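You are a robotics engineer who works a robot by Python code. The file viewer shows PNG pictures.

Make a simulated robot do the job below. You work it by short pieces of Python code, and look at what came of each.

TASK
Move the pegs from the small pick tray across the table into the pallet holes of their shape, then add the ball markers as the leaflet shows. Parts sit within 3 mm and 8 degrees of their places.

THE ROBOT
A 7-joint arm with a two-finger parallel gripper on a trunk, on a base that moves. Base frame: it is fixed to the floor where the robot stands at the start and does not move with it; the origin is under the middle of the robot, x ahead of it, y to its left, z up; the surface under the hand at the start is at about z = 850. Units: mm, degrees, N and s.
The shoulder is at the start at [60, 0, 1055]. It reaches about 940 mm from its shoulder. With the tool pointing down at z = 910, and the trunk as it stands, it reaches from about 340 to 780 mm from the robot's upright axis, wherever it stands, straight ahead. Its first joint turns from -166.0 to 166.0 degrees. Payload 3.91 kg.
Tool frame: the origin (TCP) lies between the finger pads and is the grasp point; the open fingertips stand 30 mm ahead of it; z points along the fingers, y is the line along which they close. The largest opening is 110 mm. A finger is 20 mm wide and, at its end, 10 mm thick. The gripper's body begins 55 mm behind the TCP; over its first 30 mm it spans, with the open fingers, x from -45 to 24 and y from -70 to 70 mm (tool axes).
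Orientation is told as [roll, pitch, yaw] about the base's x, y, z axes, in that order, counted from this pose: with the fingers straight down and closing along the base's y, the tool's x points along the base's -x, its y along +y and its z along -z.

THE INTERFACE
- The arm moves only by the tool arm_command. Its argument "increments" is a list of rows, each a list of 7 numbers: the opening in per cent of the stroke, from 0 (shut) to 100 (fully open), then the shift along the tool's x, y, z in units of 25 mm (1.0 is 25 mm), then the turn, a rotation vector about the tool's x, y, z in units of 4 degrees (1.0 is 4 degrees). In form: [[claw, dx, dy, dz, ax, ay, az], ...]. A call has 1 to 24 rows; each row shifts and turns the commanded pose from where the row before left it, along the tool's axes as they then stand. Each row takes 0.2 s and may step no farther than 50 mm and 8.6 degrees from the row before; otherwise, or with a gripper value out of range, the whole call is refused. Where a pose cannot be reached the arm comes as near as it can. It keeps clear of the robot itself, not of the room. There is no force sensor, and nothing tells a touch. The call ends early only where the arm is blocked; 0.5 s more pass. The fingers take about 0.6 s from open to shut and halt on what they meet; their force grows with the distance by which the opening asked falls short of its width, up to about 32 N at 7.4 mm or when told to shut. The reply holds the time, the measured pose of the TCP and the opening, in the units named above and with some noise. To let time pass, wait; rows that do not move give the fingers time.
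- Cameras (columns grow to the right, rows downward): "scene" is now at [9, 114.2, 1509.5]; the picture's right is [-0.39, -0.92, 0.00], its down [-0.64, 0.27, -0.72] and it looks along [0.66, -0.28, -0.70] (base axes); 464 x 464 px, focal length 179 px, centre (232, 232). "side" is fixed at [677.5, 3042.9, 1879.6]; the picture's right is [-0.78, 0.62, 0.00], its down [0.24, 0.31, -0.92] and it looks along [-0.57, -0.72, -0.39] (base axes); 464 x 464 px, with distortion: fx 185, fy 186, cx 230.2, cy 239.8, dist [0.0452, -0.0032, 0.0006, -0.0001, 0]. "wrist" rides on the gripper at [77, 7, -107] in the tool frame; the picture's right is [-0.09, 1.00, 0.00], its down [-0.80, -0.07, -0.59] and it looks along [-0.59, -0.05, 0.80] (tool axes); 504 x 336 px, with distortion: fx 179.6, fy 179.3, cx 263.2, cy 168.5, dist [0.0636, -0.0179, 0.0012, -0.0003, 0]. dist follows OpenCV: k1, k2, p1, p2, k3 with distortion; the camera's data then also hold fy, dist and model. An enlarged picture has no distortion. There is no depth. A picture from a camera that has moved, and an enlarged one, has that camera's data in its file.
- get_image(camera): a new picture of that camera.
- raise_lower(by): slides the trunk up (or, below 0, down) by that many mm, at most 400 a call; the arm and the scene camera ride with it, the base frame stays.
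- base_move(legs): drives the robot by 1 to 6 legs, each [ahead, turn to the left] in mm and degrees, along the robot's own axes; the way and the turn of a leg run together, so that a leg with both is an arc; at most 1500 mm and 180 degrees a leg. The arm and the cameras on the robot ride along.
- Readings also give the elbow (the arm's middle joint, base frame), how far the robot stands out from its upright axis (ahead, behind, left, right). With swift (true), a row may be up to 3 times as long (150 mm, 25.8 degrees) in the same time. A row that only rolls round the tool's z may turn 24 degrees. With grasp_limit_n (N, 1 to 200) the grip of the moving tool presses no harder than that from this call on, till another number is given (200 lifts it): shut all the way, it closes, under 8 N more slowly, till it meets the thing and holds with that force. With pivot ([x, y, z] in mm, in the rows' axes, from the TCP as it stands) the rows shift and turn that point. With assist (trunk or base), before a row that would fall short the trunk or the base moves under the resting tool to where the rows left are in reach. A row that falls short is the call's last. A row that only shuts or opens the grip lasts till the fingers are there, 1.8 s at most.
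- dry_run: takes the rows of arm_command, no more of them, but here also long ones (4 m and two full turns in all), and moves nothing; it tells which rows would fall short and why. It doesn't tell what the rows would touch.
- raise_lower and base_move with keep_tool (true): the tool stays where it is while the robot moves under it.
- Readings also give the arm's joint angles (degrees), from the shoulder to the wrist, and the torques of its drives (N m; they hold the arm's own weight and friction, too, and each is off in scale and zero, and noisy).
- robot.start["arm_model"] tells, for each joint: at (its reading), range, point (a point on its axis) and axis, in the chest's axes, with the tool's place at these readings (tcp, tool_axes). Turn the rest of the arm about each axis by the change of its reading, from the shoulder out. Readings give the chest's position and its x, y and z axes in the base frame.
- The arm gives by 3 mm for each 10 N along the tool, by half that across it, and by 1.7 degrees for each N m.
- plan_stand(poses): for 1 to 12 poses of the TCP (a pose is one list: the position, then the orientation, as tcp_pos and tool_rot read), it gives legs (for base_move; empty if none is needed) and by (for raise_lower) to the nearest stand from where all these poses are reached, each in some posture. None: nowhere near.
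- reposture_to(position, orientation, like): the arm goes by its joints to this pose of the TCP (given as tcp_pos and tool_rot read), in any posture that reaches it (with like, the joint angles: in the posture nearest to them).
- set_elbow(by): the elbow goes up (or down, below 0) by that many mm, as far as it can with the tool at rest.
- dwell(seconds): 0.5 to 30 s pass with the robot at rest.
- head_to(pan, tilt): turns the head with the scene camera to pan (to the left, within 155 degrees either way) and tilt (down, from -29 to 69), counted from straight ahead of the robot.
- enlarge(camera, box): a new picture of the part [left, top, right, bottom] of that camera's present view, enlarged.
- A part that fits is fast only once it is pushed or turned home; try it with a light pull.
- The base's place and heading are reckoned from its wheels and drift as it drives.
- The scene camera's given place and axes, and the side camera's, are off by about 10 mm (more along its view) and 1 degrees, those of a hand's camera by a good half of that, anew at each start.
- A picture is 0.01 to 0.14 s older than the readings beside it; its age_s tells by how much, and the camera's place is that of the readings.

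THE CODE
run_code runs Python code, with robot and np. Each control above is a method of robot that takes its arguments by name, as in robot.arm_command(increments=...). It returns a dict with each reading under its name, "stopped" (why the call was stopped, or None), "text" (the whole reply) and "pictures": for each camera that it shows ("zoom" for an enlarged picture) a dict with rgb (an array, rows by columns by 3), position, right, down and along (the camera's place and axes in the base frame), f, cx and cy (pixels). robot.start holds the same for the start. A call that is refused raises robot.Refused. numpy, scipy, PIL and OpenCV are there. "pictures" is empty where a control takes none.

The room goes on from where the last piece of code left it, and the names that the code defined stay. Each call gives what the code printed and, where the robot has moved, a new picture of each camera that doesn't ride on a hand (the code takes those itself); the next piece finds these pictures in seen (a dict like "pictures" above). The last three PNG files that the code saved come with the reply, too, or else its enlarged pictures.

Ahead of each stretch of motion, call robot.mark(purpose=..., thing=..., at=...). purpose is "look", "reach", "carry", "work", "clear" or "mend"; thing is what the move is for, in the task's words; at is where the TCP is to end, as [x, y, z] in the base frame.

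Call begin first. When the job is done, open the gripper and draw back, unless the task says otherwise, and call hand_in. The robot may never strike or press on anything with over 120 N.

Request:
begin()

```text
The code runs in /workdir/runs/start0.
time_s: 0.0
tcp_pos: [408.0, -154.3, 1138.5]
tool_rot: [0.0, 0.0, 0.1]
gripper_width: 109.9
joint angles: [21.7, 0.4, -2.4, 110.8, 0.0, 68.8, -24.1]
joint torques: [0.28, -9.23, 0.54, -8.3, 0.01, 0.06, 0.04]
elbow: [97.5, -15.6, 1433.6]
trunk travel left (down, up): [-500.0, 110.0]
robot x, y, heading: [-1.5, -2.1, -0.1]
stands out: [459.0, 250.0, 258.0, 258.0]
chest position: [0.6, -0.7, 1054.5]
chest axes: [[1.0, 0.0, 0.0], [0.0, 1.0, 0.0], [0.0, 0.0, 1.0]]
head pan, tilt: [-22.8, 44.3]
at 0 s; pictures: scene, side
```

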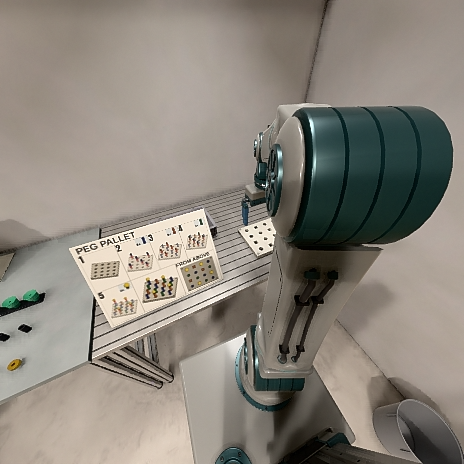

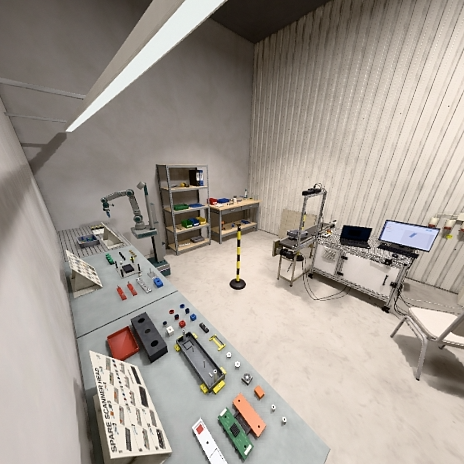

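```python
from PIL import Image
import cv2
print(robot.start.keys())
print(robot.start['arm_model'])
r=robot.enlarge(camera='scene',box=[65,195,235,335])
Image.fromarray(r['pictures']['zoom']['rgb']).save('a.png')
print({k:v for k,v in r['pictures']['zoom'].items() if k!='rgb'}, r['pictures']['zoom']['rgb'].shape)
r=robot.get_image(camera='wrist')
print(r['text'])
print({k:v for k,v in r['pictures']['wrist'].items() if k!='rgb'})
Image.fromarray(r['pictures']['wrist']['rgb']).resize((1008,672),Image.LANCZOS).save('b.png')
r=robot.enlarge(camera='side',box=[50,180,170,300])
Image.fromarray(r['pictures']['zoom']['rgb']).save('c.png')
```

```text
dict_keys(['stopped', 'text', 'time_s', 'tcp_pos', 'tool_rot', 'gripper_width', 'joint angles', 'joint torques', 'elbow', 'trunk travel left (down, up)', 'robot x, y, heading', 'stands out', 'chest position', 'chest axes', 'head pan, tilt', 'pictures', 'arm_model'])
{'at': [21.73, 0.38, -2.36, 110.82, 0.01, 68.81, -24.1], 'range': [[-164.0, 164.0], [-84.0, 118.0], [-147.0, 147.0], [2.0, 147.0], [-164.0, 164.0], [-115.0, 115.0], [-172.0, 172.0]], 'point': [[60.0, 0.0, -159.9], [60.0, 0.0, 0.1], [60.7, -0.3, 114.1], [96.8, -16.4, 379.8], [204.6, -64.6, 374.6], [407.2, -155.2, 288.5], [407.2, -155.2, 218.5]], 'axis': [[0.0, 0.0, -1.0], [0.3703, 0.9289, 0.0], [0.0061, -0.0025, 1.0], [0.4082, 0.9129, -0.0002], [0.8511, -0.3807, -0.3615], [0.4083, 0.9129, -0.0001], [-0.0001, -0.0001, -1.0]], 'slides': [False, False, False, False, False, False, False], 'tcp': [407.2, -155.2, 83.5], 'tool_axes': [[-1.0, -0.0001, 0.0001], [-0.0001, 1.0, -0.0001], [-0.0001, -0.0001, -1.0]]}
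{'position': array([   9. ,  114.2, 1509.5]), 'right': array([-0.3869, -0.9221,  0.    ]), 'down': array([-0.6438,  0.2701, -0.7159]), 'along': array([ 0.6601, -0.277 , -0.6982]), 'f': 487.6, 'cx': 455.8, 'cy': 141.9, 'age_s': 0.022} (464, 464, 3)
taken
{'position': array([ 329.3, -149.2, 1245.2]), 'right': array([8.780e-02, 9.961e-01, 6.000e-04]), 'down': array([ 0.8012, -0.071 ,  0.5943]), 'along': array([ 0.5919, -0.0517, -0.8043]), 'f': 179.6, 'cx': 263.2, 'cy': 168.5, 'fy': 179.3, 'dist': array([ 0.0636, -0.0179,  0.0012, -0.0003,  0.    ]), 'model': 'radial', 'age_s': 0.023}
at 0 s; pictures: a.png, b.png, c.png
```

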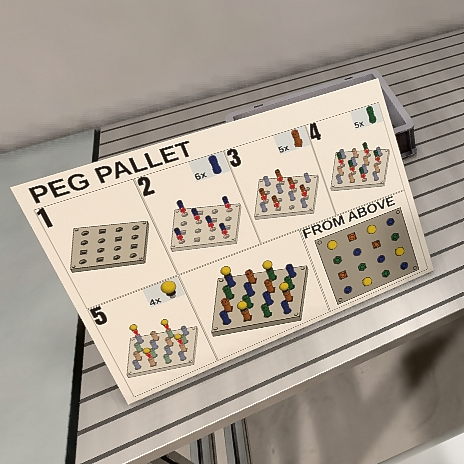

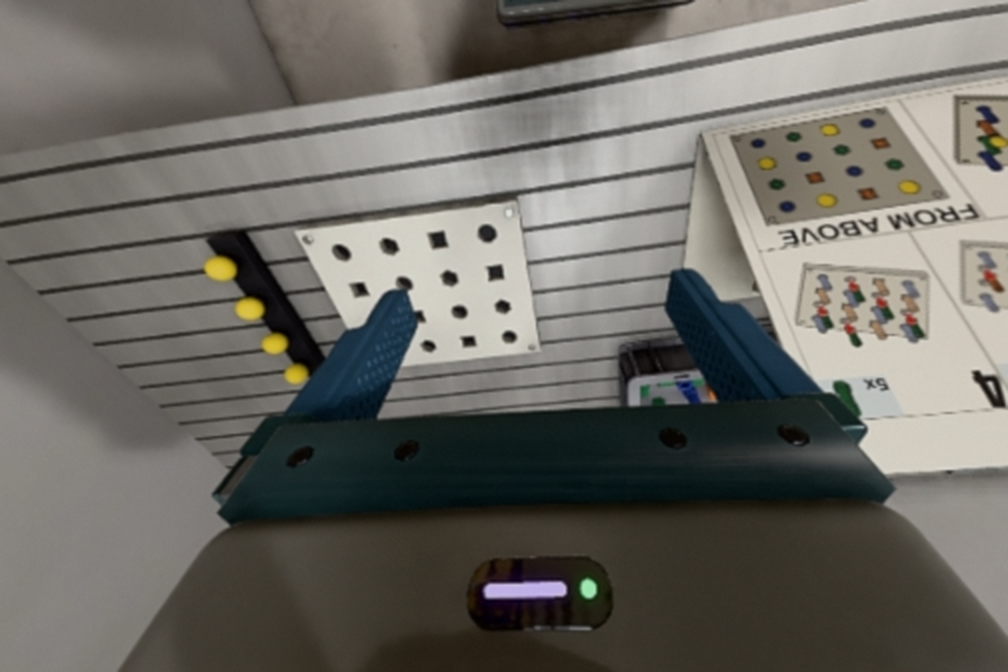

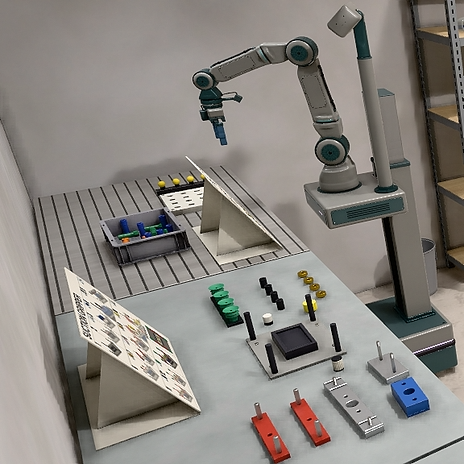

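```python
def zoom(cam,box,name,scale=2):
    r=robot.enlarge(camera=cam,box=box)
    p=r['pictures']['zoom']
    im=Image.fromarray(p['rgb'])
    im.resize((int(im.width*scale),int(im.height*scale)),Image.LANCZOS).save(name)
    return p
z1=zoom('scene',[65,225,145,305],'a.png')
z2=zoom('scene',[140,205,220,285],'b.png')
z3=zoom('scene',[100,255,180,335],'c.png')
```

```text
at 0 s; pictures: a.png, b.png, c.png
```

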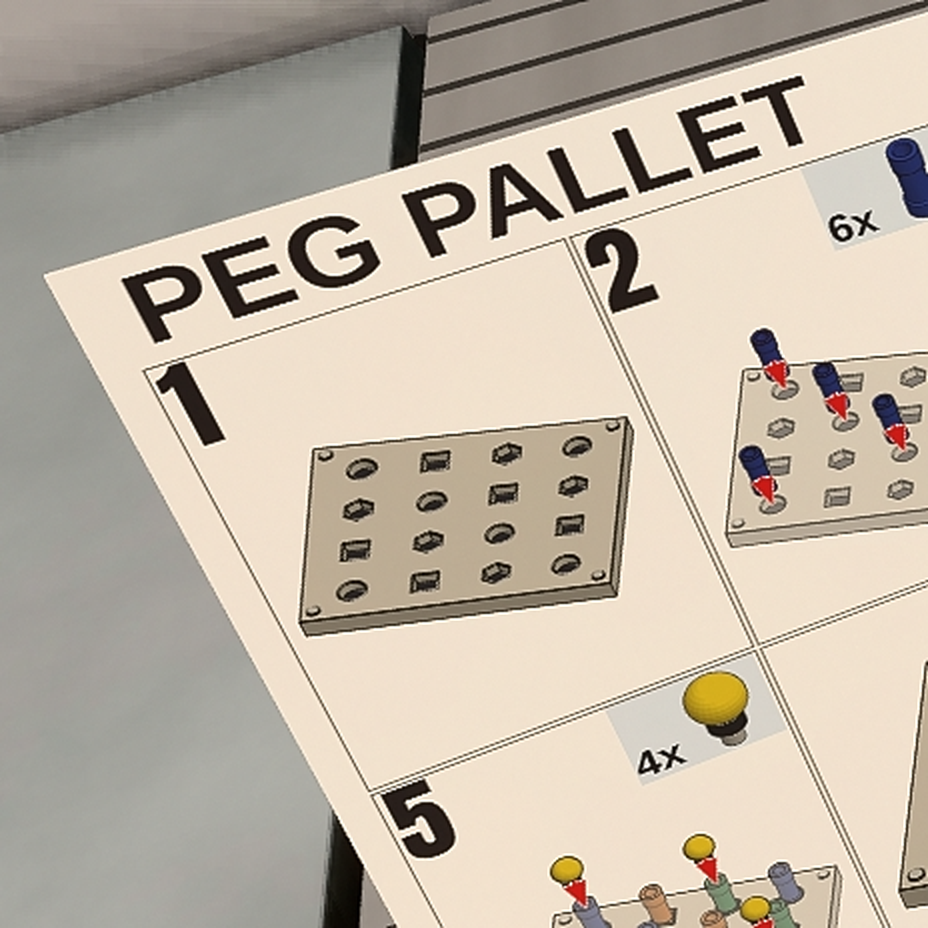

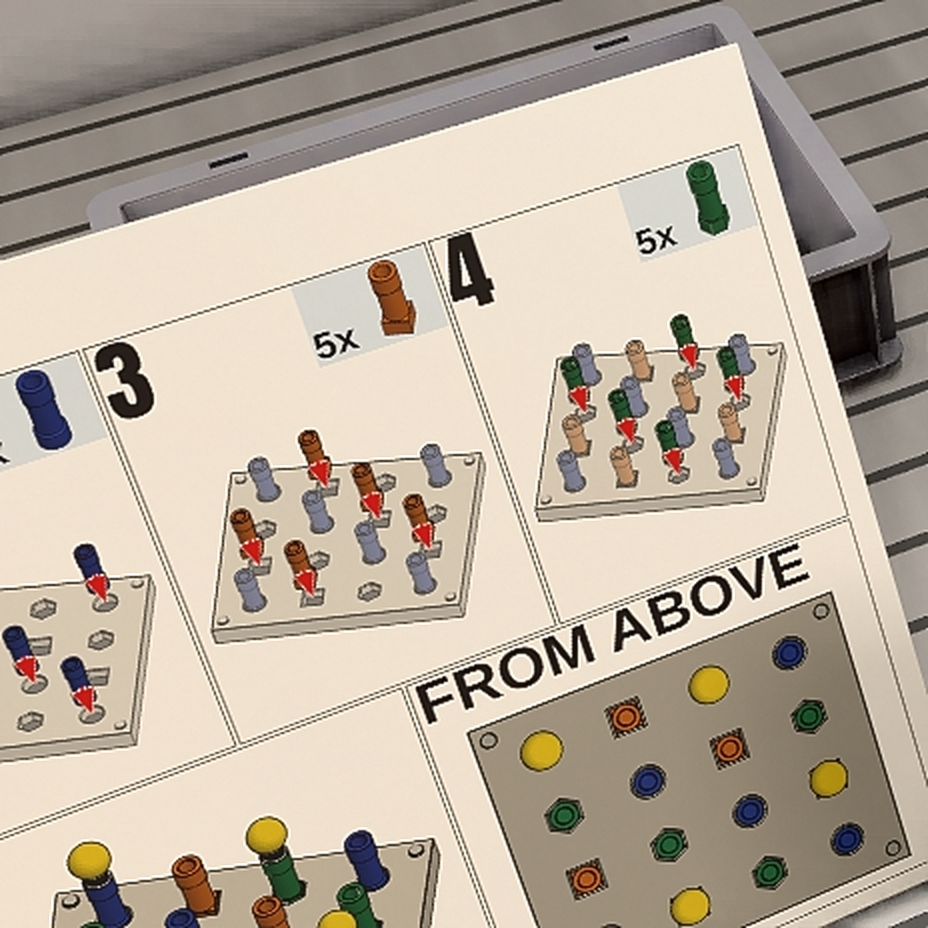

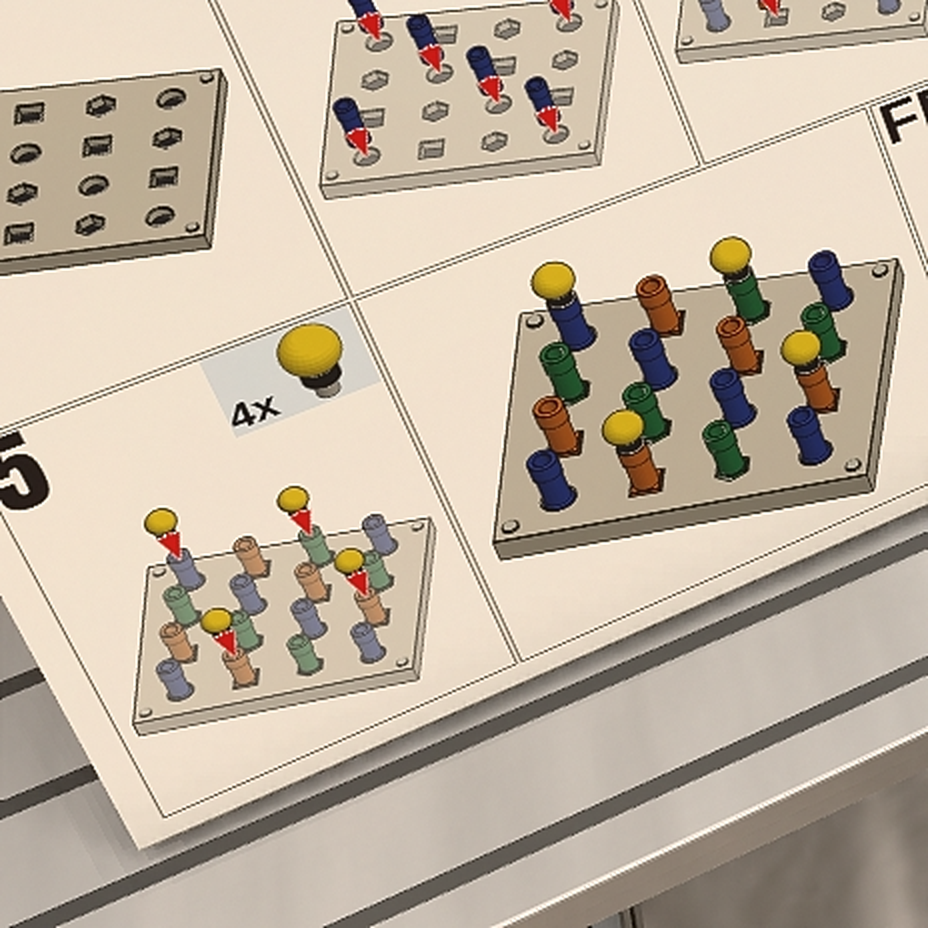

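```python
z4=zoom('wrist',[355,40,495,135],'a.png')
z5=zoom('wrist',[140,90,280,190],'b.png')
z6=zoom('side',[68,222,108,256],'c.png')
print(z4['rgb'].shape,{k:v for k,v in z5.items() if k!='rgb'})
```

```text
(332, 504, 3) {'position': array([ 329.3, -149.2, 1245.2]), 'right': array([8.780e-02, 9.961e-01, 6.000e-04]), 'down': array([ 0.8012, -0.071 ,  0.5943]), 'along': array([ 0.5919, -0.0517, -0.8043]), 'f': 599.5, 'cx': 424.4, 'cy': 259.7, 'age_s': 0.023}
at 0 s; pictures: a.png, b.png, c.png
```

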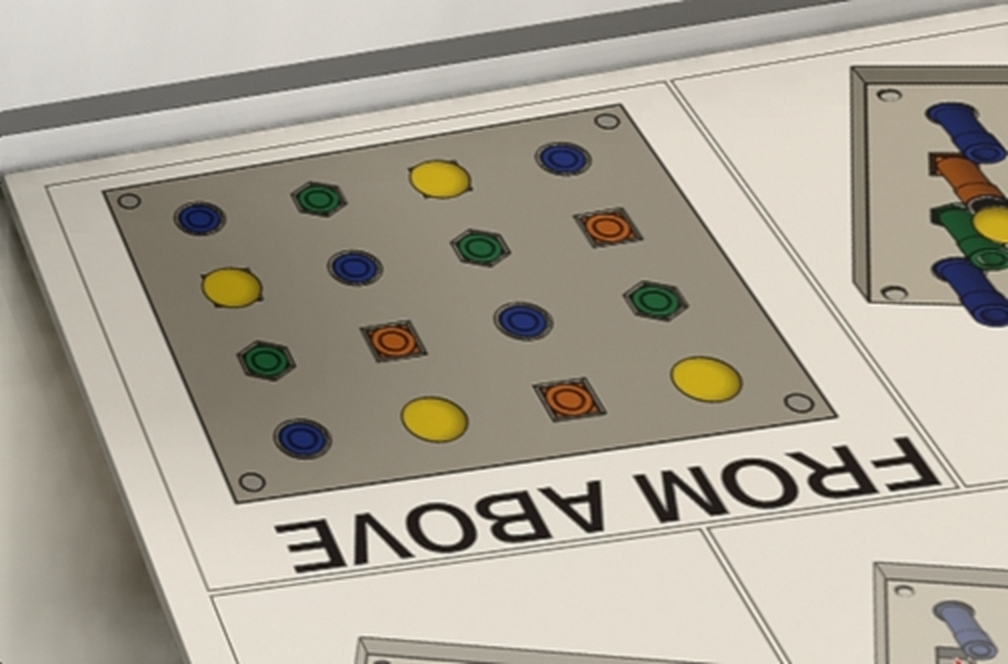

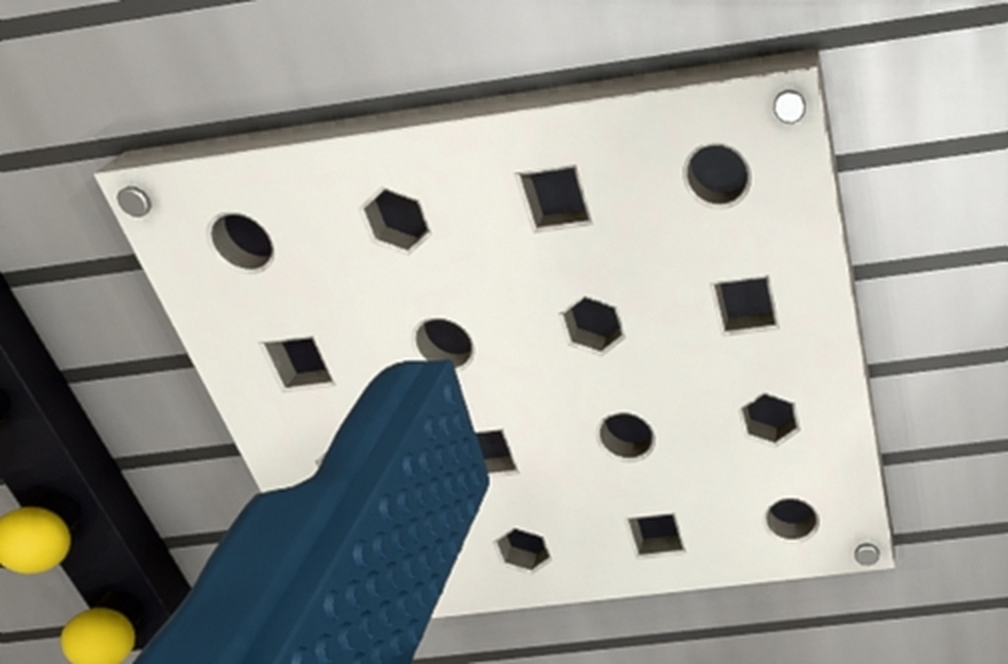

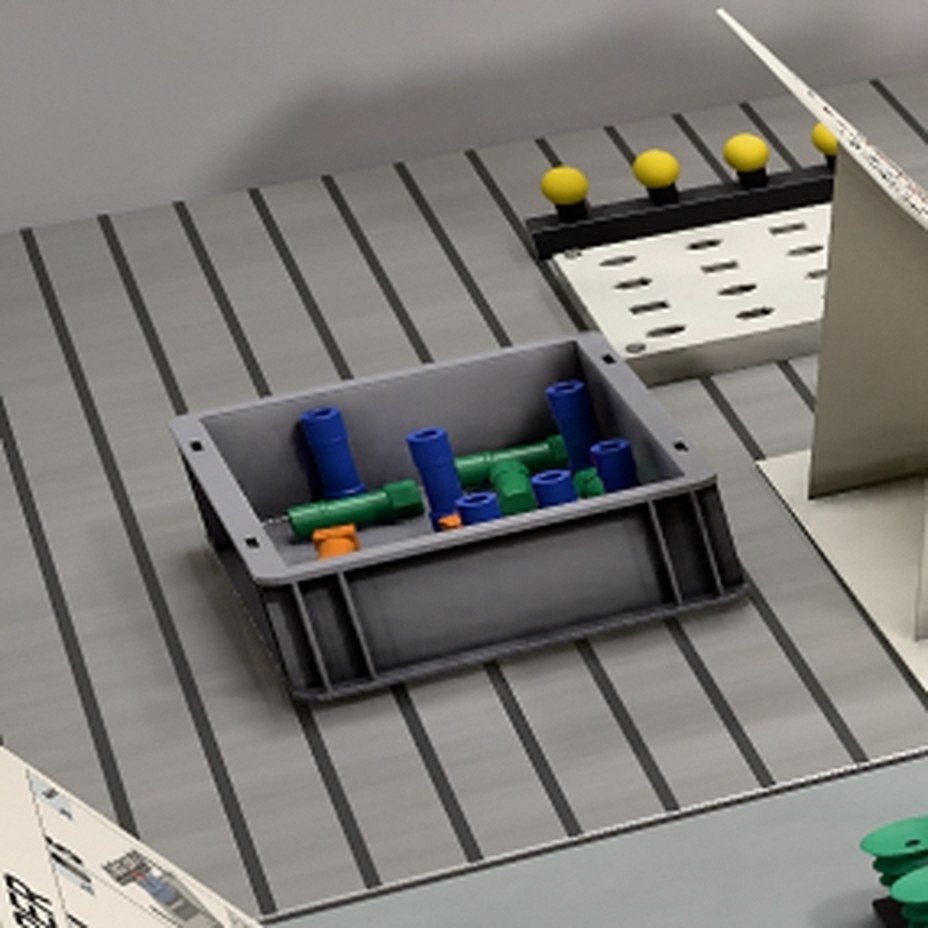

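```python
from scipy.spatial.transform import Rotation as Rot
from scipy.optimize import least_squares
np.set_printoptions(precision=2,suppress=True,linewidth=150)
def camR(p):
    M=np.array([p['right'],p['down'],p['along']]).T
    U,_,Vt=np.linalg.svd(M); return U@Vt
def Kof(p): return np.array([[p['f'],0,p['cx']],[0,p.get('fy',p['f']),p['cy']],[0,0,1.]])
def ray(p,u,v):
    d=np.array(p.get('dist',np.zeros(5)),float)
    x=cv2.undistortPoints(np.array([[[u,v]]],float),Kof(p),d)[0,0]
    r=camR(p)@np.array([x[0],x[1],1.]); return r/np.linalg.norm(r)
def onz(p,u,v,z):
    r=ray(p,u,v); o=np.array(p['position']); return o+r*(z-o[2])/r[2]
def proj(p,X):
    X=np.atleast_2d(np.array(X,float)); c=(X-p['position'])@camR(p)
    d=np.array(p.get('dist',np.zeros(5)),float)
    return cv2.projectPoints(c,np.zeros(3),np.zeros(3),Kof(p),d)[0][:,0,:]
def tri(obs):
    A=np.zeros((3,3));b=np.zeros(3)
    for p,u,v in obs:
        r=ray(p,u,v);M=np.eye(3)-np.outer(r,r);A+=M;b+=M@p['position']
    X=np.linalg.solve(A,b)
    return X,[float(np.linalg.norm(np.cross(X-p['position'],ray(p,u,v)))) for p,u,v in obs]
print('leaflet top right',tri([(z2,738/2,44/2),(z6,720/2,10/2)]))
print('tray far right corner',tri([(z2,725/2,5/2),(z6,172/2,420/2)]))
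print('tray near right corner',tri([(z2,888/2,245/2),(z6,592/2,333/2)]))
print('tray far left corner',tri([(z2,88/2,200/2),(z6,258/2,583/2)]))
print('pallet far left screw',tri([(z5,867/2,553/2),(z6,636/2,348/2)]))
for n,(u,v) in dict(nl=(790,106),nr=(133,200),fl=(867,553)).items(): print(n,onz(z5,u/2,v/2,868))
for n,(u,v) in dict(a=(717,174),b=(241,241),c=(792,518)).items(): print(n,onz(z5,u/2,v/2,868))
print('leaflet bottom',onz(z3,142/2,848/2,852), onz(z4,5/2,175/2,852))
z7=zoom('side',[80,195,140,255],'a.png')
z8=zoom('scene',[225,195,295,265],'b.png')
z9=zoom('wrist',[295,160,400,225],'c.png')
```

```text
leaflet top right (array([ 544.93,    3.72, 1109.42]), [2.2352130775620727, 2.2352130775621446])
tray far right corner (array([837.15, -52.85, 916.52]), [3.9968502720601164, 3.996850272060167])
tray near right corner (array([643.09, -68.89, 916.24]), [3.9161579833825044, 3.916157983382523])
tray far left corner (array([809.28, 243.57, 915.48]), [5.472526331216709, 5.472526331216391])
pallet far left screw (array([ 623.82, -168.08,  872.86]), [2.769894507554836, 2.769894507554822])
nl [ 445.7  -177.63  868.  ]
nr [ 457.04 -394.99  868.  ]
fl [ 624.18 -167.67  868.  ]
a [ 465.21 -203.62  868.  ]
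b [ 473.93 -365.37  868.  ]
c [ 604.28 -195.5   868.  ]
leaflet bottom [356.87 409.43 852.  ] [393.98  10.   852.  ]
at 0 s; pictures: a.png, b.png, c.png
```

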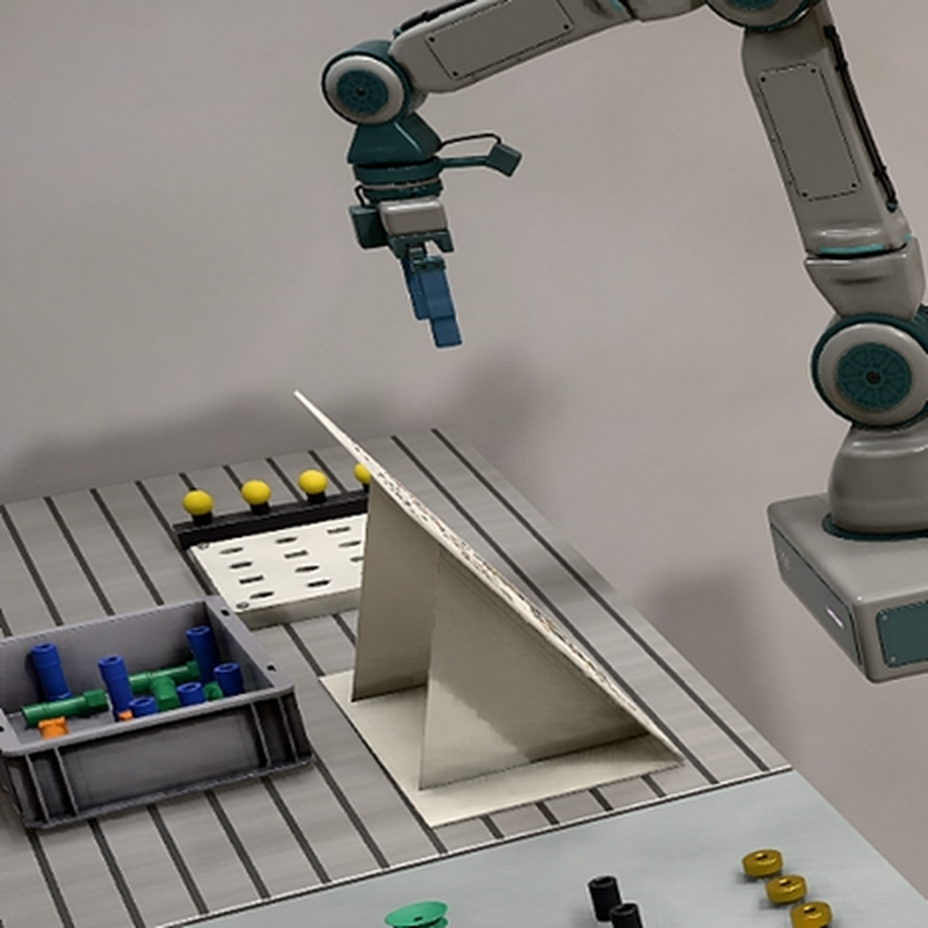

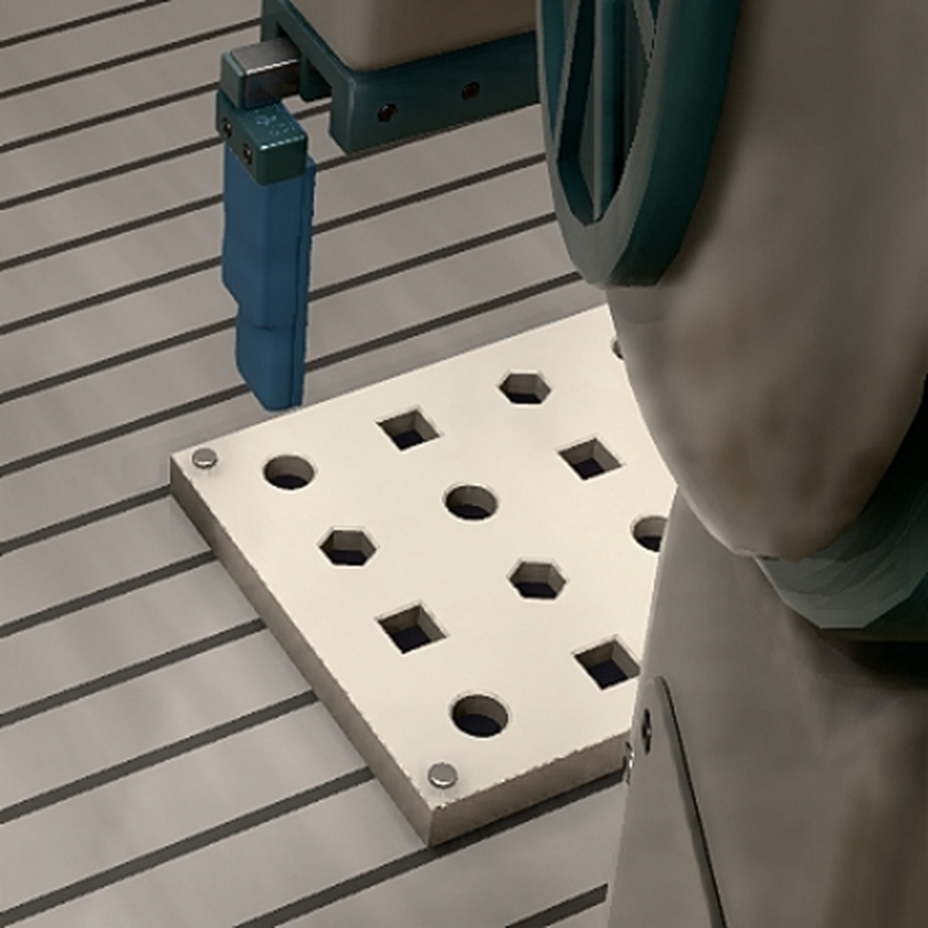

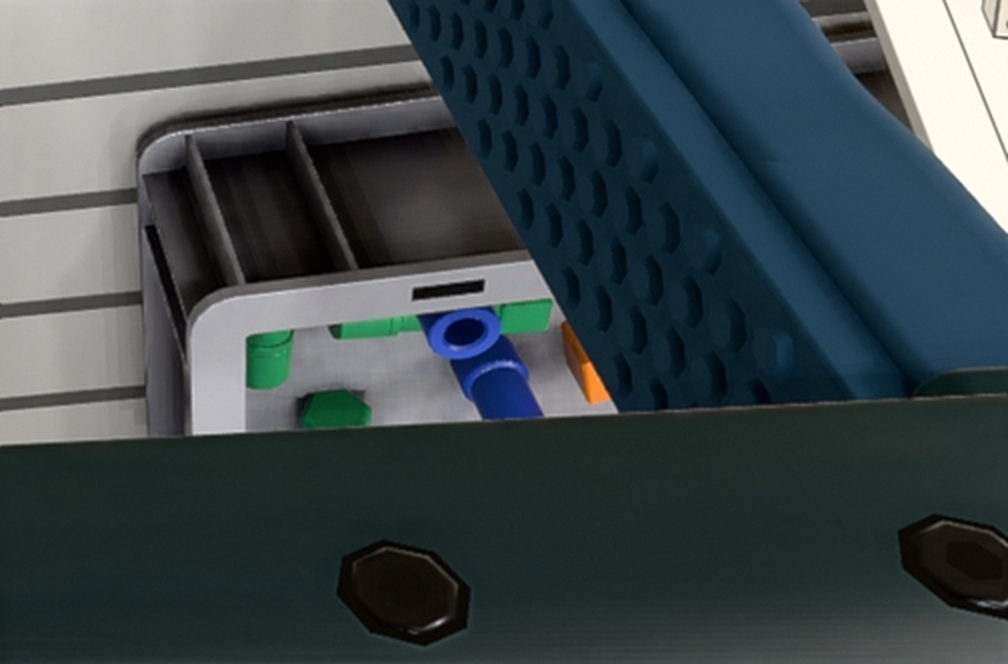

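```python
w0=robot.get_image(camera='wrist')['pictures']['wrist']
s0=robot.start['pictures']['scene']; d0=robot.start['pictures']['side']
for u,v in [(0,155),(300,104),(600,53),(850,5)]: print('edge',onz(w0,u/2,v/2,850))
print('leaflet top left',onz(z1,45/2,274/2,1109))
print('leaflet base back corners',onz(z7,320/2,677/2,852),onz(z7,436/2,826/2,852),onz(z7,682/2,763/2,852))
print(robot.plan_stand(poses=[[820,220,890,0,0,0],[820,-40,890,0,0,0],[460,-200,900,0,0,0],[620,-460,900,0,0,0]]))
za=zoom('side',[110,195,180,285],'a.png')
zb=zoom('scene',[140,290,380,464],'b.png')
zc=zoom('wrist',[80,100,190,210],'c.png')
```

```text
edge [ 358.91 -656.35  850.  ]
edge [ 341.35 -354.74  850.  ]
edge [327.24 -86.2  850.  ]
edge [317.72 107.98 850.  ]
leaflet top left [ 508.31  423.19 1109.  ]
leaflet base back corners [588.77  11.35 852.  ] [554.12 433.9  852.  ] [371.48 422.06 852.  ]
{'stopped': None, 'text': 'legs: [[300.0, 0.0]]\nby: -200.0', 'legs': [[300.0, 0.0]], 'by': -200.0, 'pictures': {}}
at 0 s; pictures: scene, side, a.png, b.png, c.png
```

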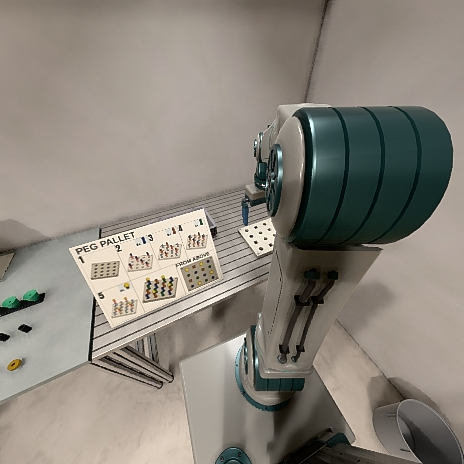

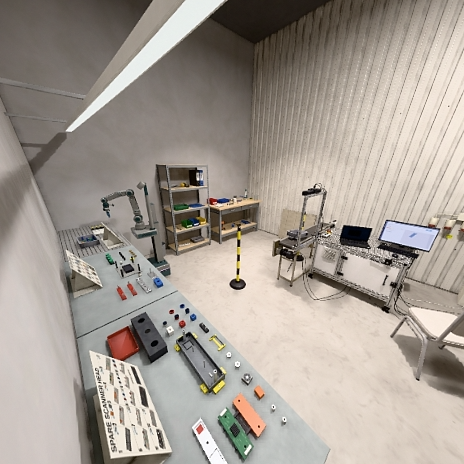

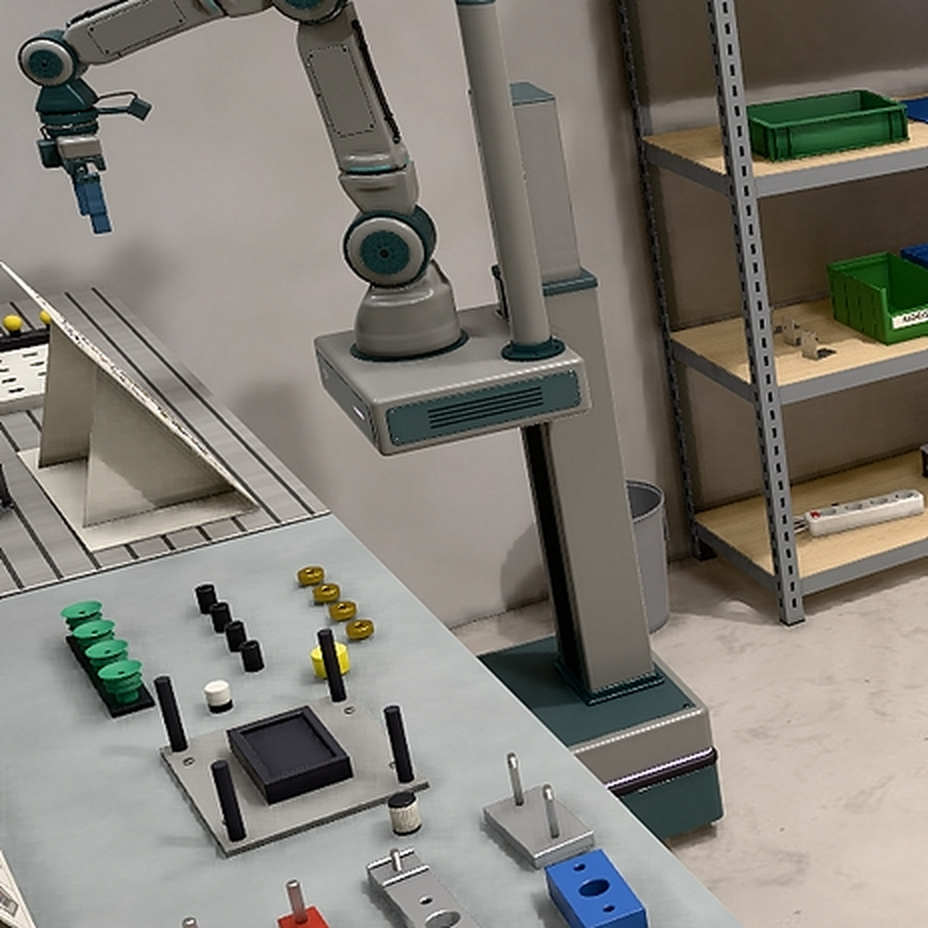

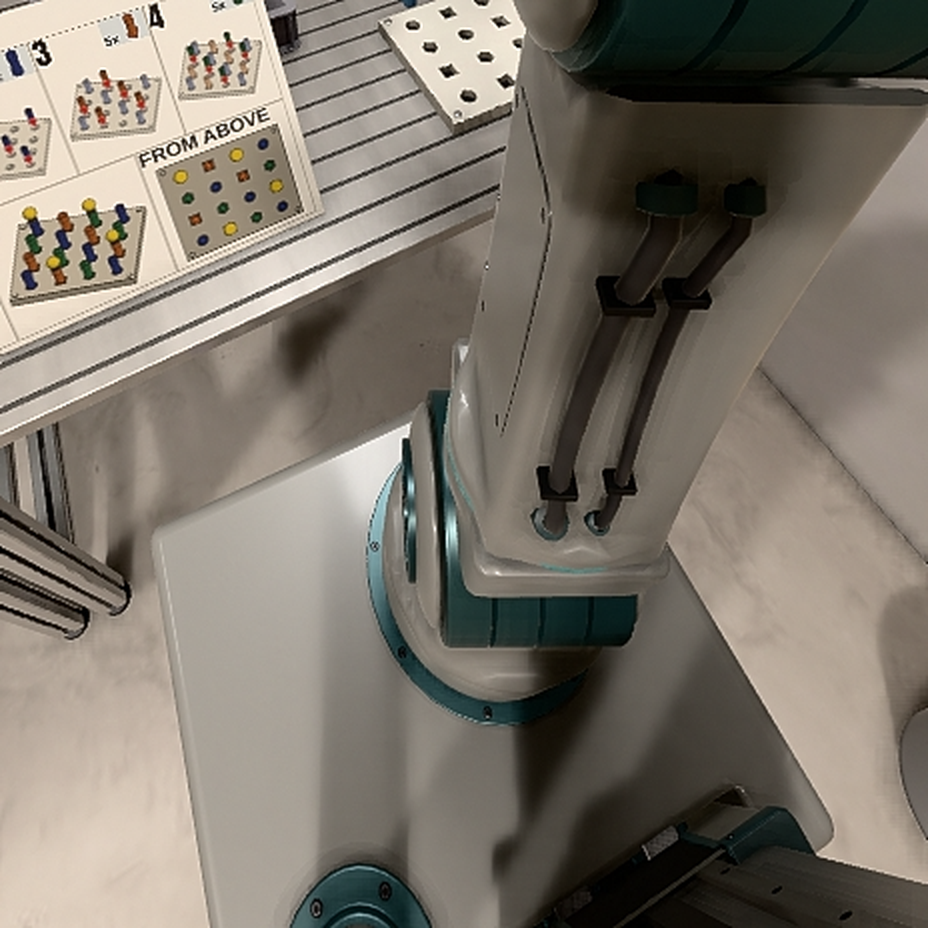

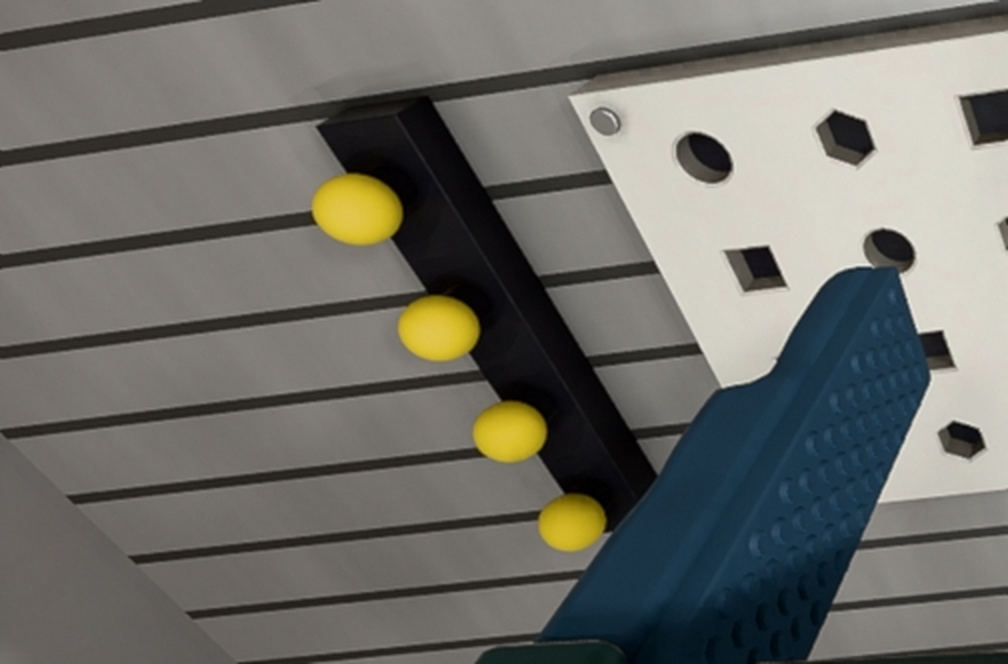

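```python
print('chest front-left top',tri([(zb,154/2,532/2),(za,374/2,403/2)]),onz(zb,154/2,532/2,895),onz(zb,425/2,405/2,895),onz(zb,832/2,835/2,895))
print('leg foot',onz(zb,118/2,603/2,0),onz(zb,70/2,625/2,0))
print('base corner',onz(za,720/2,825/2,20))
AM=robot.start['arm_model']
q0=np.array(AM['at']);PT=np.array(AM['point']);AX=np.array(AM['axis']);AX/=np.linalg.norm(AX,axis=1)[:,None]
RNG=np.array(AM['range']);TCP0=np.array(AM['tcp']);R0m=np.array(AM['tool_axes']).T
RD=np.diag([-1.,1,-1])
def rpy2R(r): return Rot.from_euler('xyz',r,degrees=True).as_matrix()@RD
def R2rpy(R): return Rot.from_matrix(R@RD.T).as_euler('xyz',degrees=True)
def fk(q,chest):
    R=np.eye(3);t=np.zeros(3);pts=[];axs=[]
    for i in range(7):
        pts.append(R@PT[i]+t+chest);axs.append(R@AX[i])
        Ri=Rot.from_rotvec(AX[i]*np.radians(q[i]-q0[i])).as_matrix()
        t=R@(PT[i]-Ri@PT[i])+t;R=R@Ri
    return R@TCP0+t+chest,R@R0m,np.array(pts),np.array(axs)
def ik(p,R,chest,qs,n=60):
    q=np.array(qs,float)
    for it in range(n):
        P,Rq,pts,axs=fk(q,chest)
        e=np.r_[p-P,200*Rot.from_matrix(R@Rq.T).as_rotvec()]
        if np.linalg.norm(e)<0.05:break
        J=np.vstack([np.cross(axs,P-pts).T,200*axs.T])
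        dq=np.degrees(J.T@np.linalg.solve(J@J.T+25*np.eye(6),e))
        dq*=min(1,10/max(1e-9,abs(dq).max()))
        q=np.clip(q+dq,RNG[:,0],RNG[:,1])
    return q,np.linalg.norm(e)
# leaflet as point cloud
LA=np.array([394,3,852.]);LB=np.array([545,3,1110.]);LW=np.array([-36.6,420,0.])
LP=np.array([LA+(LB-LA)*a+LW*b for a in np.linspace(0,1,25) for b in np.linspace(0,1,35)])
def segd(P,a,b):
    t=np.clip((P-a)@(b-a)/((b-a)@(b-a)),0,1);return np.linalg.norm(P-a-t[:,None]*(b-a),axis=1).min()
def leafclear(q,chest):
    P,R,pts,_=fk(q,chest)
    return np.array([segd(LP,pts[1],pts[3])-60,segd(LP,pts[3],pts[5])-50,segd(LP,pts[5],P-60*R[:,2])-55,np.linalg.norm(LP-(P+R@[77,7,-112]),axis=1).min()-25])
for dx,dz in [(0,0),(100,0),(140,0),(140,60),(140,100),(200,100)]:
    ch=np.array([dx,0,1054.5+dz]);print(dx,dz)
    for p in [(670,-30,890),(660,220,890),(820,-30,890),(800,220,890),(465,-203,920),(612,-360,920)]:
        q,e=ik(np.array(p,float),rpy2R([0,0,0]),ch,q0)
        print('  ',p,q.round(0),round(e,1),leafclear(q,ch).round(0))
```

```text
chest front-left top (array([170.47, 210.23, 883.27]), [3.947909982472661, 3.9479099824727024]) [163.57 209.24 895.  ] [163.4  -12.08 895.  ] [-133.81 -125.86  895.  ]
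leg foot [313.27 423.     0.  ] [315.32 501.14   0.  ]
base corner [-215.52  214.     20.  ]
0 0
   (670, -30, 890) [ 5. 49.  4. 79. -3. 53. -1.] 0.0 [185.  11.  75.  75.]
   (660, 220, 890) [-15.  53.  10.  70.  -9.  57.  26.] 0.0 [157.  -0.  79.  79.]
   (820, -30, 890) [ 3. 77.  3. 21. -3. 79. -2.] 21.4 [ 32. -27. 192. 182.]
   (800, 220, 890) [-16.  82.   8.  10.  -8.  86.  17.] 35.1 [ 13. -45. 180. 170.]
   (465, -203, 920) [ 24.  27.  -3. 115.   2.  38. -29.] 0.0 [330. 170. 151. 196.]
   (612, -360, 920) [ 31.  54.  -4.  63.   4.  63. -35.] 0.0 [242. 230. 314. 332.]
100 0
   (670, -30, 890) [  6.  36.   4. 103.  -4.  40.  -0.] 0.0 [190.  32.  75.  75.]
   (660, 220, 890) [-15.  41.  12.  95. -11.  45.  32.] 0.0 [167.  28.  79.  79.]
   (820, -30, 890) [ 4. 56.  3. 63. -3. 61. -1.] 0.0 [ 74.  49. 222. 202.]
   (800, 220, 890) [-15.  60.   9.  57.  -9.  64.  23.] 0.0 [ 53.  33. 218. 199.]
   (465, -203, 920) [ 28.  18.  -6. 131.   3.  31. -37.] 0.0 [244. 169. 151. 196.]
   (612, -360, 920) [ 34.  42.  -6.  87.   5.  52. -42.] 0.0 [222. 232. 314. 332.]
140 0
   (670, -30, 890) [  7.  32.   4. 112.  -4.  36.  -0.] 0.0 [180.  38.  75.  75.]
   (660, 220, 890) [-16.  37.  13. 104. -12.  41.  35.] 0.0 [159.  37.  79.  79.]
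   (820, -30, 890) [ 5. 50.  4. 76. -3. 54. -1.] 0.0 [ 91.  77. 222. 202.]
   (800, 220, 890) [-15.  53.  10.  70.  -9.  57.  26.] 0.0 [ 74.  65. 218. 199.]
   (465, -203, 920) [ 30.  15.  -8. 137.   4.  29. -41.] 0.0 [209. 169. 151. 196.]
   (612, -360, 920) [ 36.  38.  -7.  94.   6.  48. -46.] 0.0 [202. 233. 314. 332.]
140 60
   (670, -30, 890) [  6.  39.   3. 112.  -3.  29.  -1.] 0.0 [188.  49.  75.  75.]
   (660, 220, 890) [-18.  43.  10. 104. -12.  34.  35.] 0.0 [173.  49.  79.  79.]
   (820, -30, 890) [ 4. 55.  3. 76. -3. 48. -1.] 0.0 [113. 100. 222. 202.]
   (800, 220, 890) [-16.  58.   8.  71.  -9.  52.  26.] 0.0 [ 98.  89. 218. 199.]
   (465, -203, 920) [ 33.  24.  -5. 138.   6.  18. -44.] 0.0 [240. 170. 151. 196.]
   (612, -360, 920) [ 37.  44.  -6.  96.   6.  41. -46.] 0.0 [219. 252. 314. 332.]
140 100
   (670, -30, 890) [  5.  45.   2. 111.  -3.  24.  -1.] 0.0 [196.  55.  75.  75.]
   (660, 220, 890) [-20.  48.   8. 103. -11.  30.  35.] 0.0 [185.  55.  79.  79.]
   (820, -30, 890) [ 4. 59.  2. 76. -3. 45. -1.] 0.0 [127. 113. 222. 202.]
   (800, 220, 890) [-16.  62.   7.  70.  -9.  48.  25.] 0.0 [114. 102. 218. 199.]
   (465, -203, 920) [ 35.  31.  -3. 138.   7.  11. -44.] 0.0 [260. 170. 151. 196.]
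   (612, -360, 920) [ 37.  48.  -5.  95.   6.  37. -46.] 0.0 [231. 262. 314. 332.]
200 100
   (670, -30, 890) [  5.  40.   1. 123.  -3.  17.  -1.] 0.0 [171.  64.  75.  75.]
   (660, 220, 890) [-23.  44.   7. 114. -13.  23.  40.] 0.0 [164.  65.  79.  79.]
   (820, -30, 890) [ 5. 53.  2. 92. -3. 36. -1.] 0.0 [129. 146. 222. 202.]
   (800, 220, 890) [-17.  55.   7.  86. -10.  40.  29.] 0.0 [120. 138. 218. 199.]
   (465, -203, 920) [ 43.  29.  -2. 146.  10.   6. -54.] 0.0 [208. 170. 151. 196.]
   (612, -360, 920) [ 41.  44.  -6. 105.   8.  32. -52.] 0.0 [197. 269. 314. 332.]
at 0 s; pictures: none, as the robot has not moved
```

```python
robot.mark(purpose='reach',thing='pegs in the pick tray',at=[538,-154,1208])
r=robot.raise_lower(by=70)
print(r['text'])
r=robot.base_move(legs=[[130,0]])
print(r['text'])
last=r
```

```text
time_s: 1.4
tcp_pos: [407.5, -155.2, 1208.8]
tool_rot: [0.0, 0.0, 0.1]
gripper_width: 109.9
joint angles: [21.9, 0.4, -2.2, 110.9, 0.0, 68.7, -24.1]
joint torques: [0.19, -9.27, 0.41, -8.72, 0.01, 0.15, 0.01]
elbow: [96.3, -18.5, 1503.8]
trunk travel left (down, up): [-570.0, 40.0]
robot x, y, heading: [-1.5, -2.1, -0.1]
stands out: [459.0, 250.0, 258.0, 258.0]
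chest position: [1.0, 0.6, 1125.9]
chest axes: [[1.0, 0.0, -0.0001], [0.0, 1.0, -0.0001], [0.0001, 0.0001, 1.0]]
head pan, tilt: [-22.8, 44.3]
time_s: 3.0
tcp_pos: [537.5, -155.9, 1207.7]
tool_rot: [0.0, 0.0, 0.0]
gripper_width: 109.9
joint angles: [21.8, 0.4, -2.2, 110.9, 0.0, 68.7, -24.1]
joint torques: [0.37, -8.97, 0.45, -8.53, -0.02, 0.11, 0.06]
elbow: [224.8, -18.3, 1503.9]
trunk travel left (down, up): [-570.0, 40.0]
robot x, y, heading: [130.8, 0.1, 0.2]
stands out: [460.0, 250.0, 258.0, 258.0]
chest position: [130.6, -0.7, 1124.2]
chest axes: [[1.0, -0.0018, -0.0005], [0.0018, 1.0, 0.0], [0.0005, 0.0, 1.0]]
head pan, tilt: [-22.8, 44.3]
at 3 s; pictures: scene, side
```

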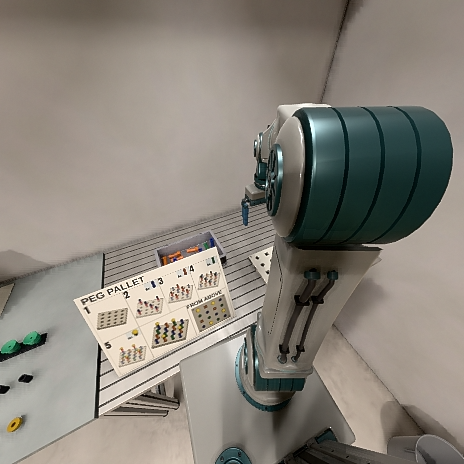

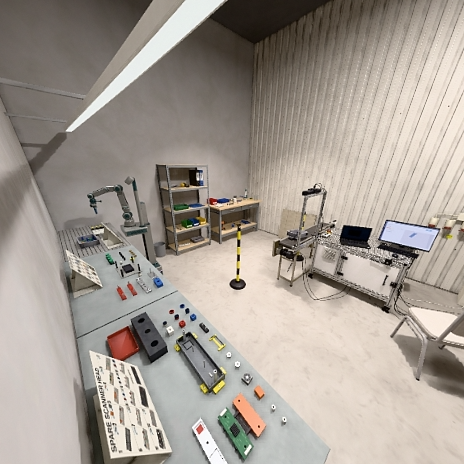

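```python
for i in range(6):
    r=robot.get_image(camera='wrist');p=r['pictures']['wrist'];print(p['position'],p['right']*1000,p['along']*1000)
print(r.keys())
w1=p
Image.fromarray(p['rgb']).resize((1008,672),Image.LANCZOS).save('a.png')
zt1=zoom('scene',[150,215,228,293],'b.png')
zt2=zoom('wrist',[270,85,400,205],'c.png')
```

```text
[ 459.6 -149.1 1314.7] [ 88.6 996.1  -2.3] [ 591.6  -54.5 -804.4]
[ 459.6 -149.1 1314.7] [ 88.6 996.1  -2.3] [ 591.6  -54.5 -804.4]
[ 459.6 -149.1 1314.7] [ 88.6 996.1  -2.3] [ 591.6  -54.5 -804.4]
[ 459.6 -149.1 1314.7] [ 88.6 996.1  -2.3] [ 591.6  -54.5 -804.4]
[ 459.6 -149.1 1314.7] [ 88.6 996.1  -2.3] [ 591.6  -54.5 -804.4]
[ 459.6 -149.1 1314.7] [ 88.6 996.1  -2.3] [ 591.6  -54.5 -804.4]
dict_keys(['stopped', 'text', 'taken', 'pictures'])
at 3 s; pictures: a.png, b.png, c.png
```

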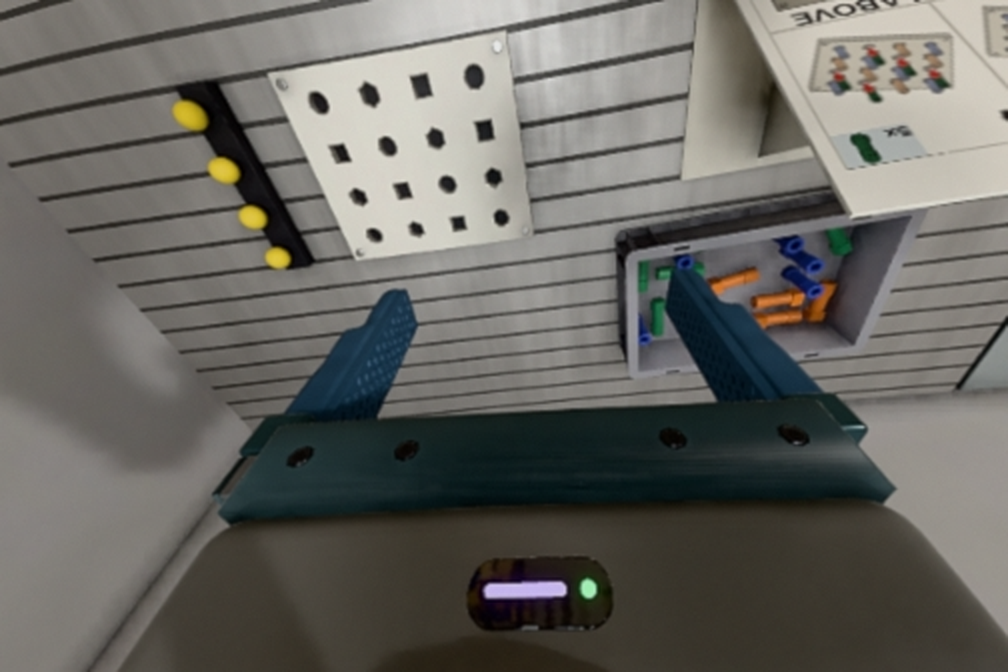

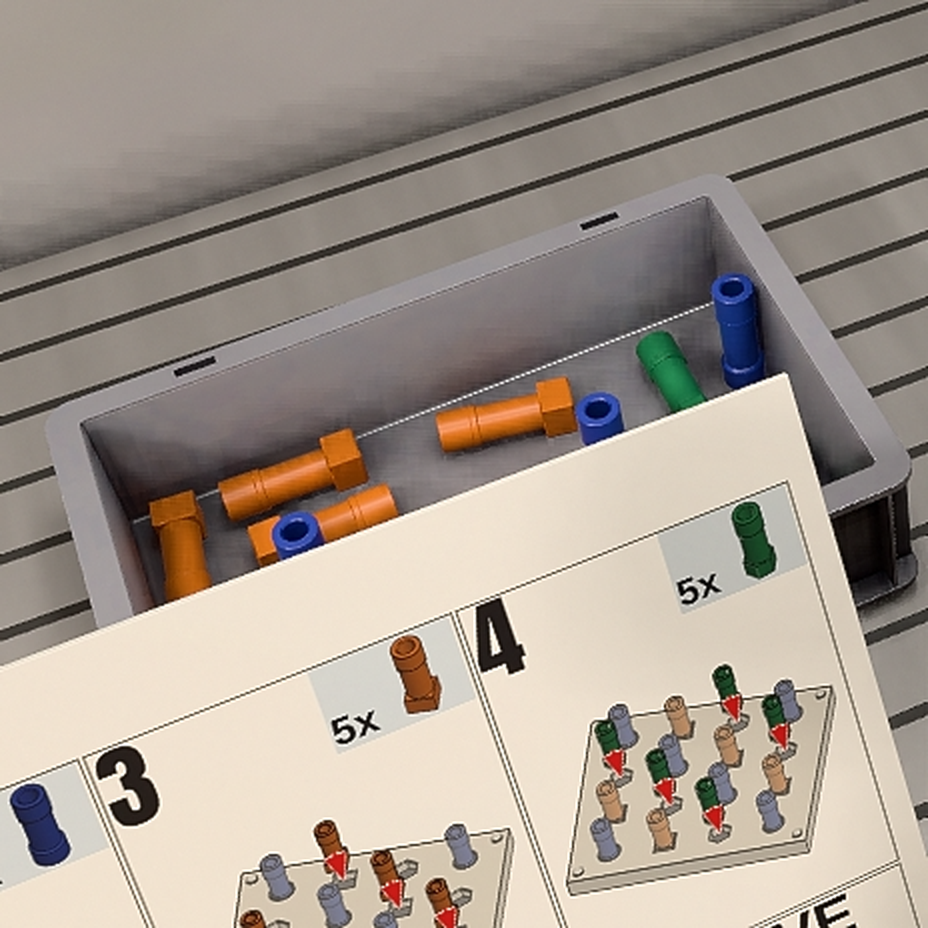

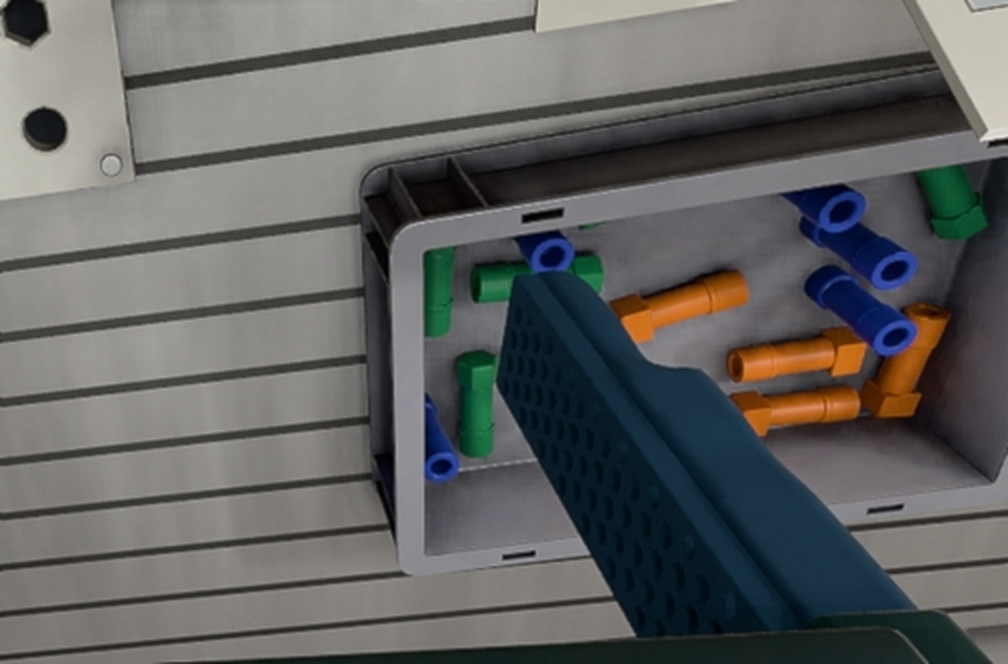

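```python
LOG=[]
def wz(box,name=None,scale=2,tag=''):
    p=robot.enlarge(camera='wrist',box=[float(b) for b in box])['pictures']['zoom']
    p['tag']=tag;LOG.append(p)
    if name:
        im=Image.fromarray(p['rgb']);im.resize((int(im.width*scale),int(im.height*scale)),Image.LANCZOS).save(name)
    return p
pA=wz([125,10,275,135],'a.png')
pB=wz([195,15,279,71],'b.png')
pC=wz([75,35,175,140],'c.png')
for p in (pA,pB,pC): print(p['rgb'].shape,p['f'],p['cx'],p['cy'])
```

```text
(332, 504, 3) 492.8 419.5 421.3
(332, 504, 3) 1100.2 408.5 914.8
(332, 504, 3) 585.3 683.6 421.3
at 3 s; pictures: a.png, b.png, c.png
```

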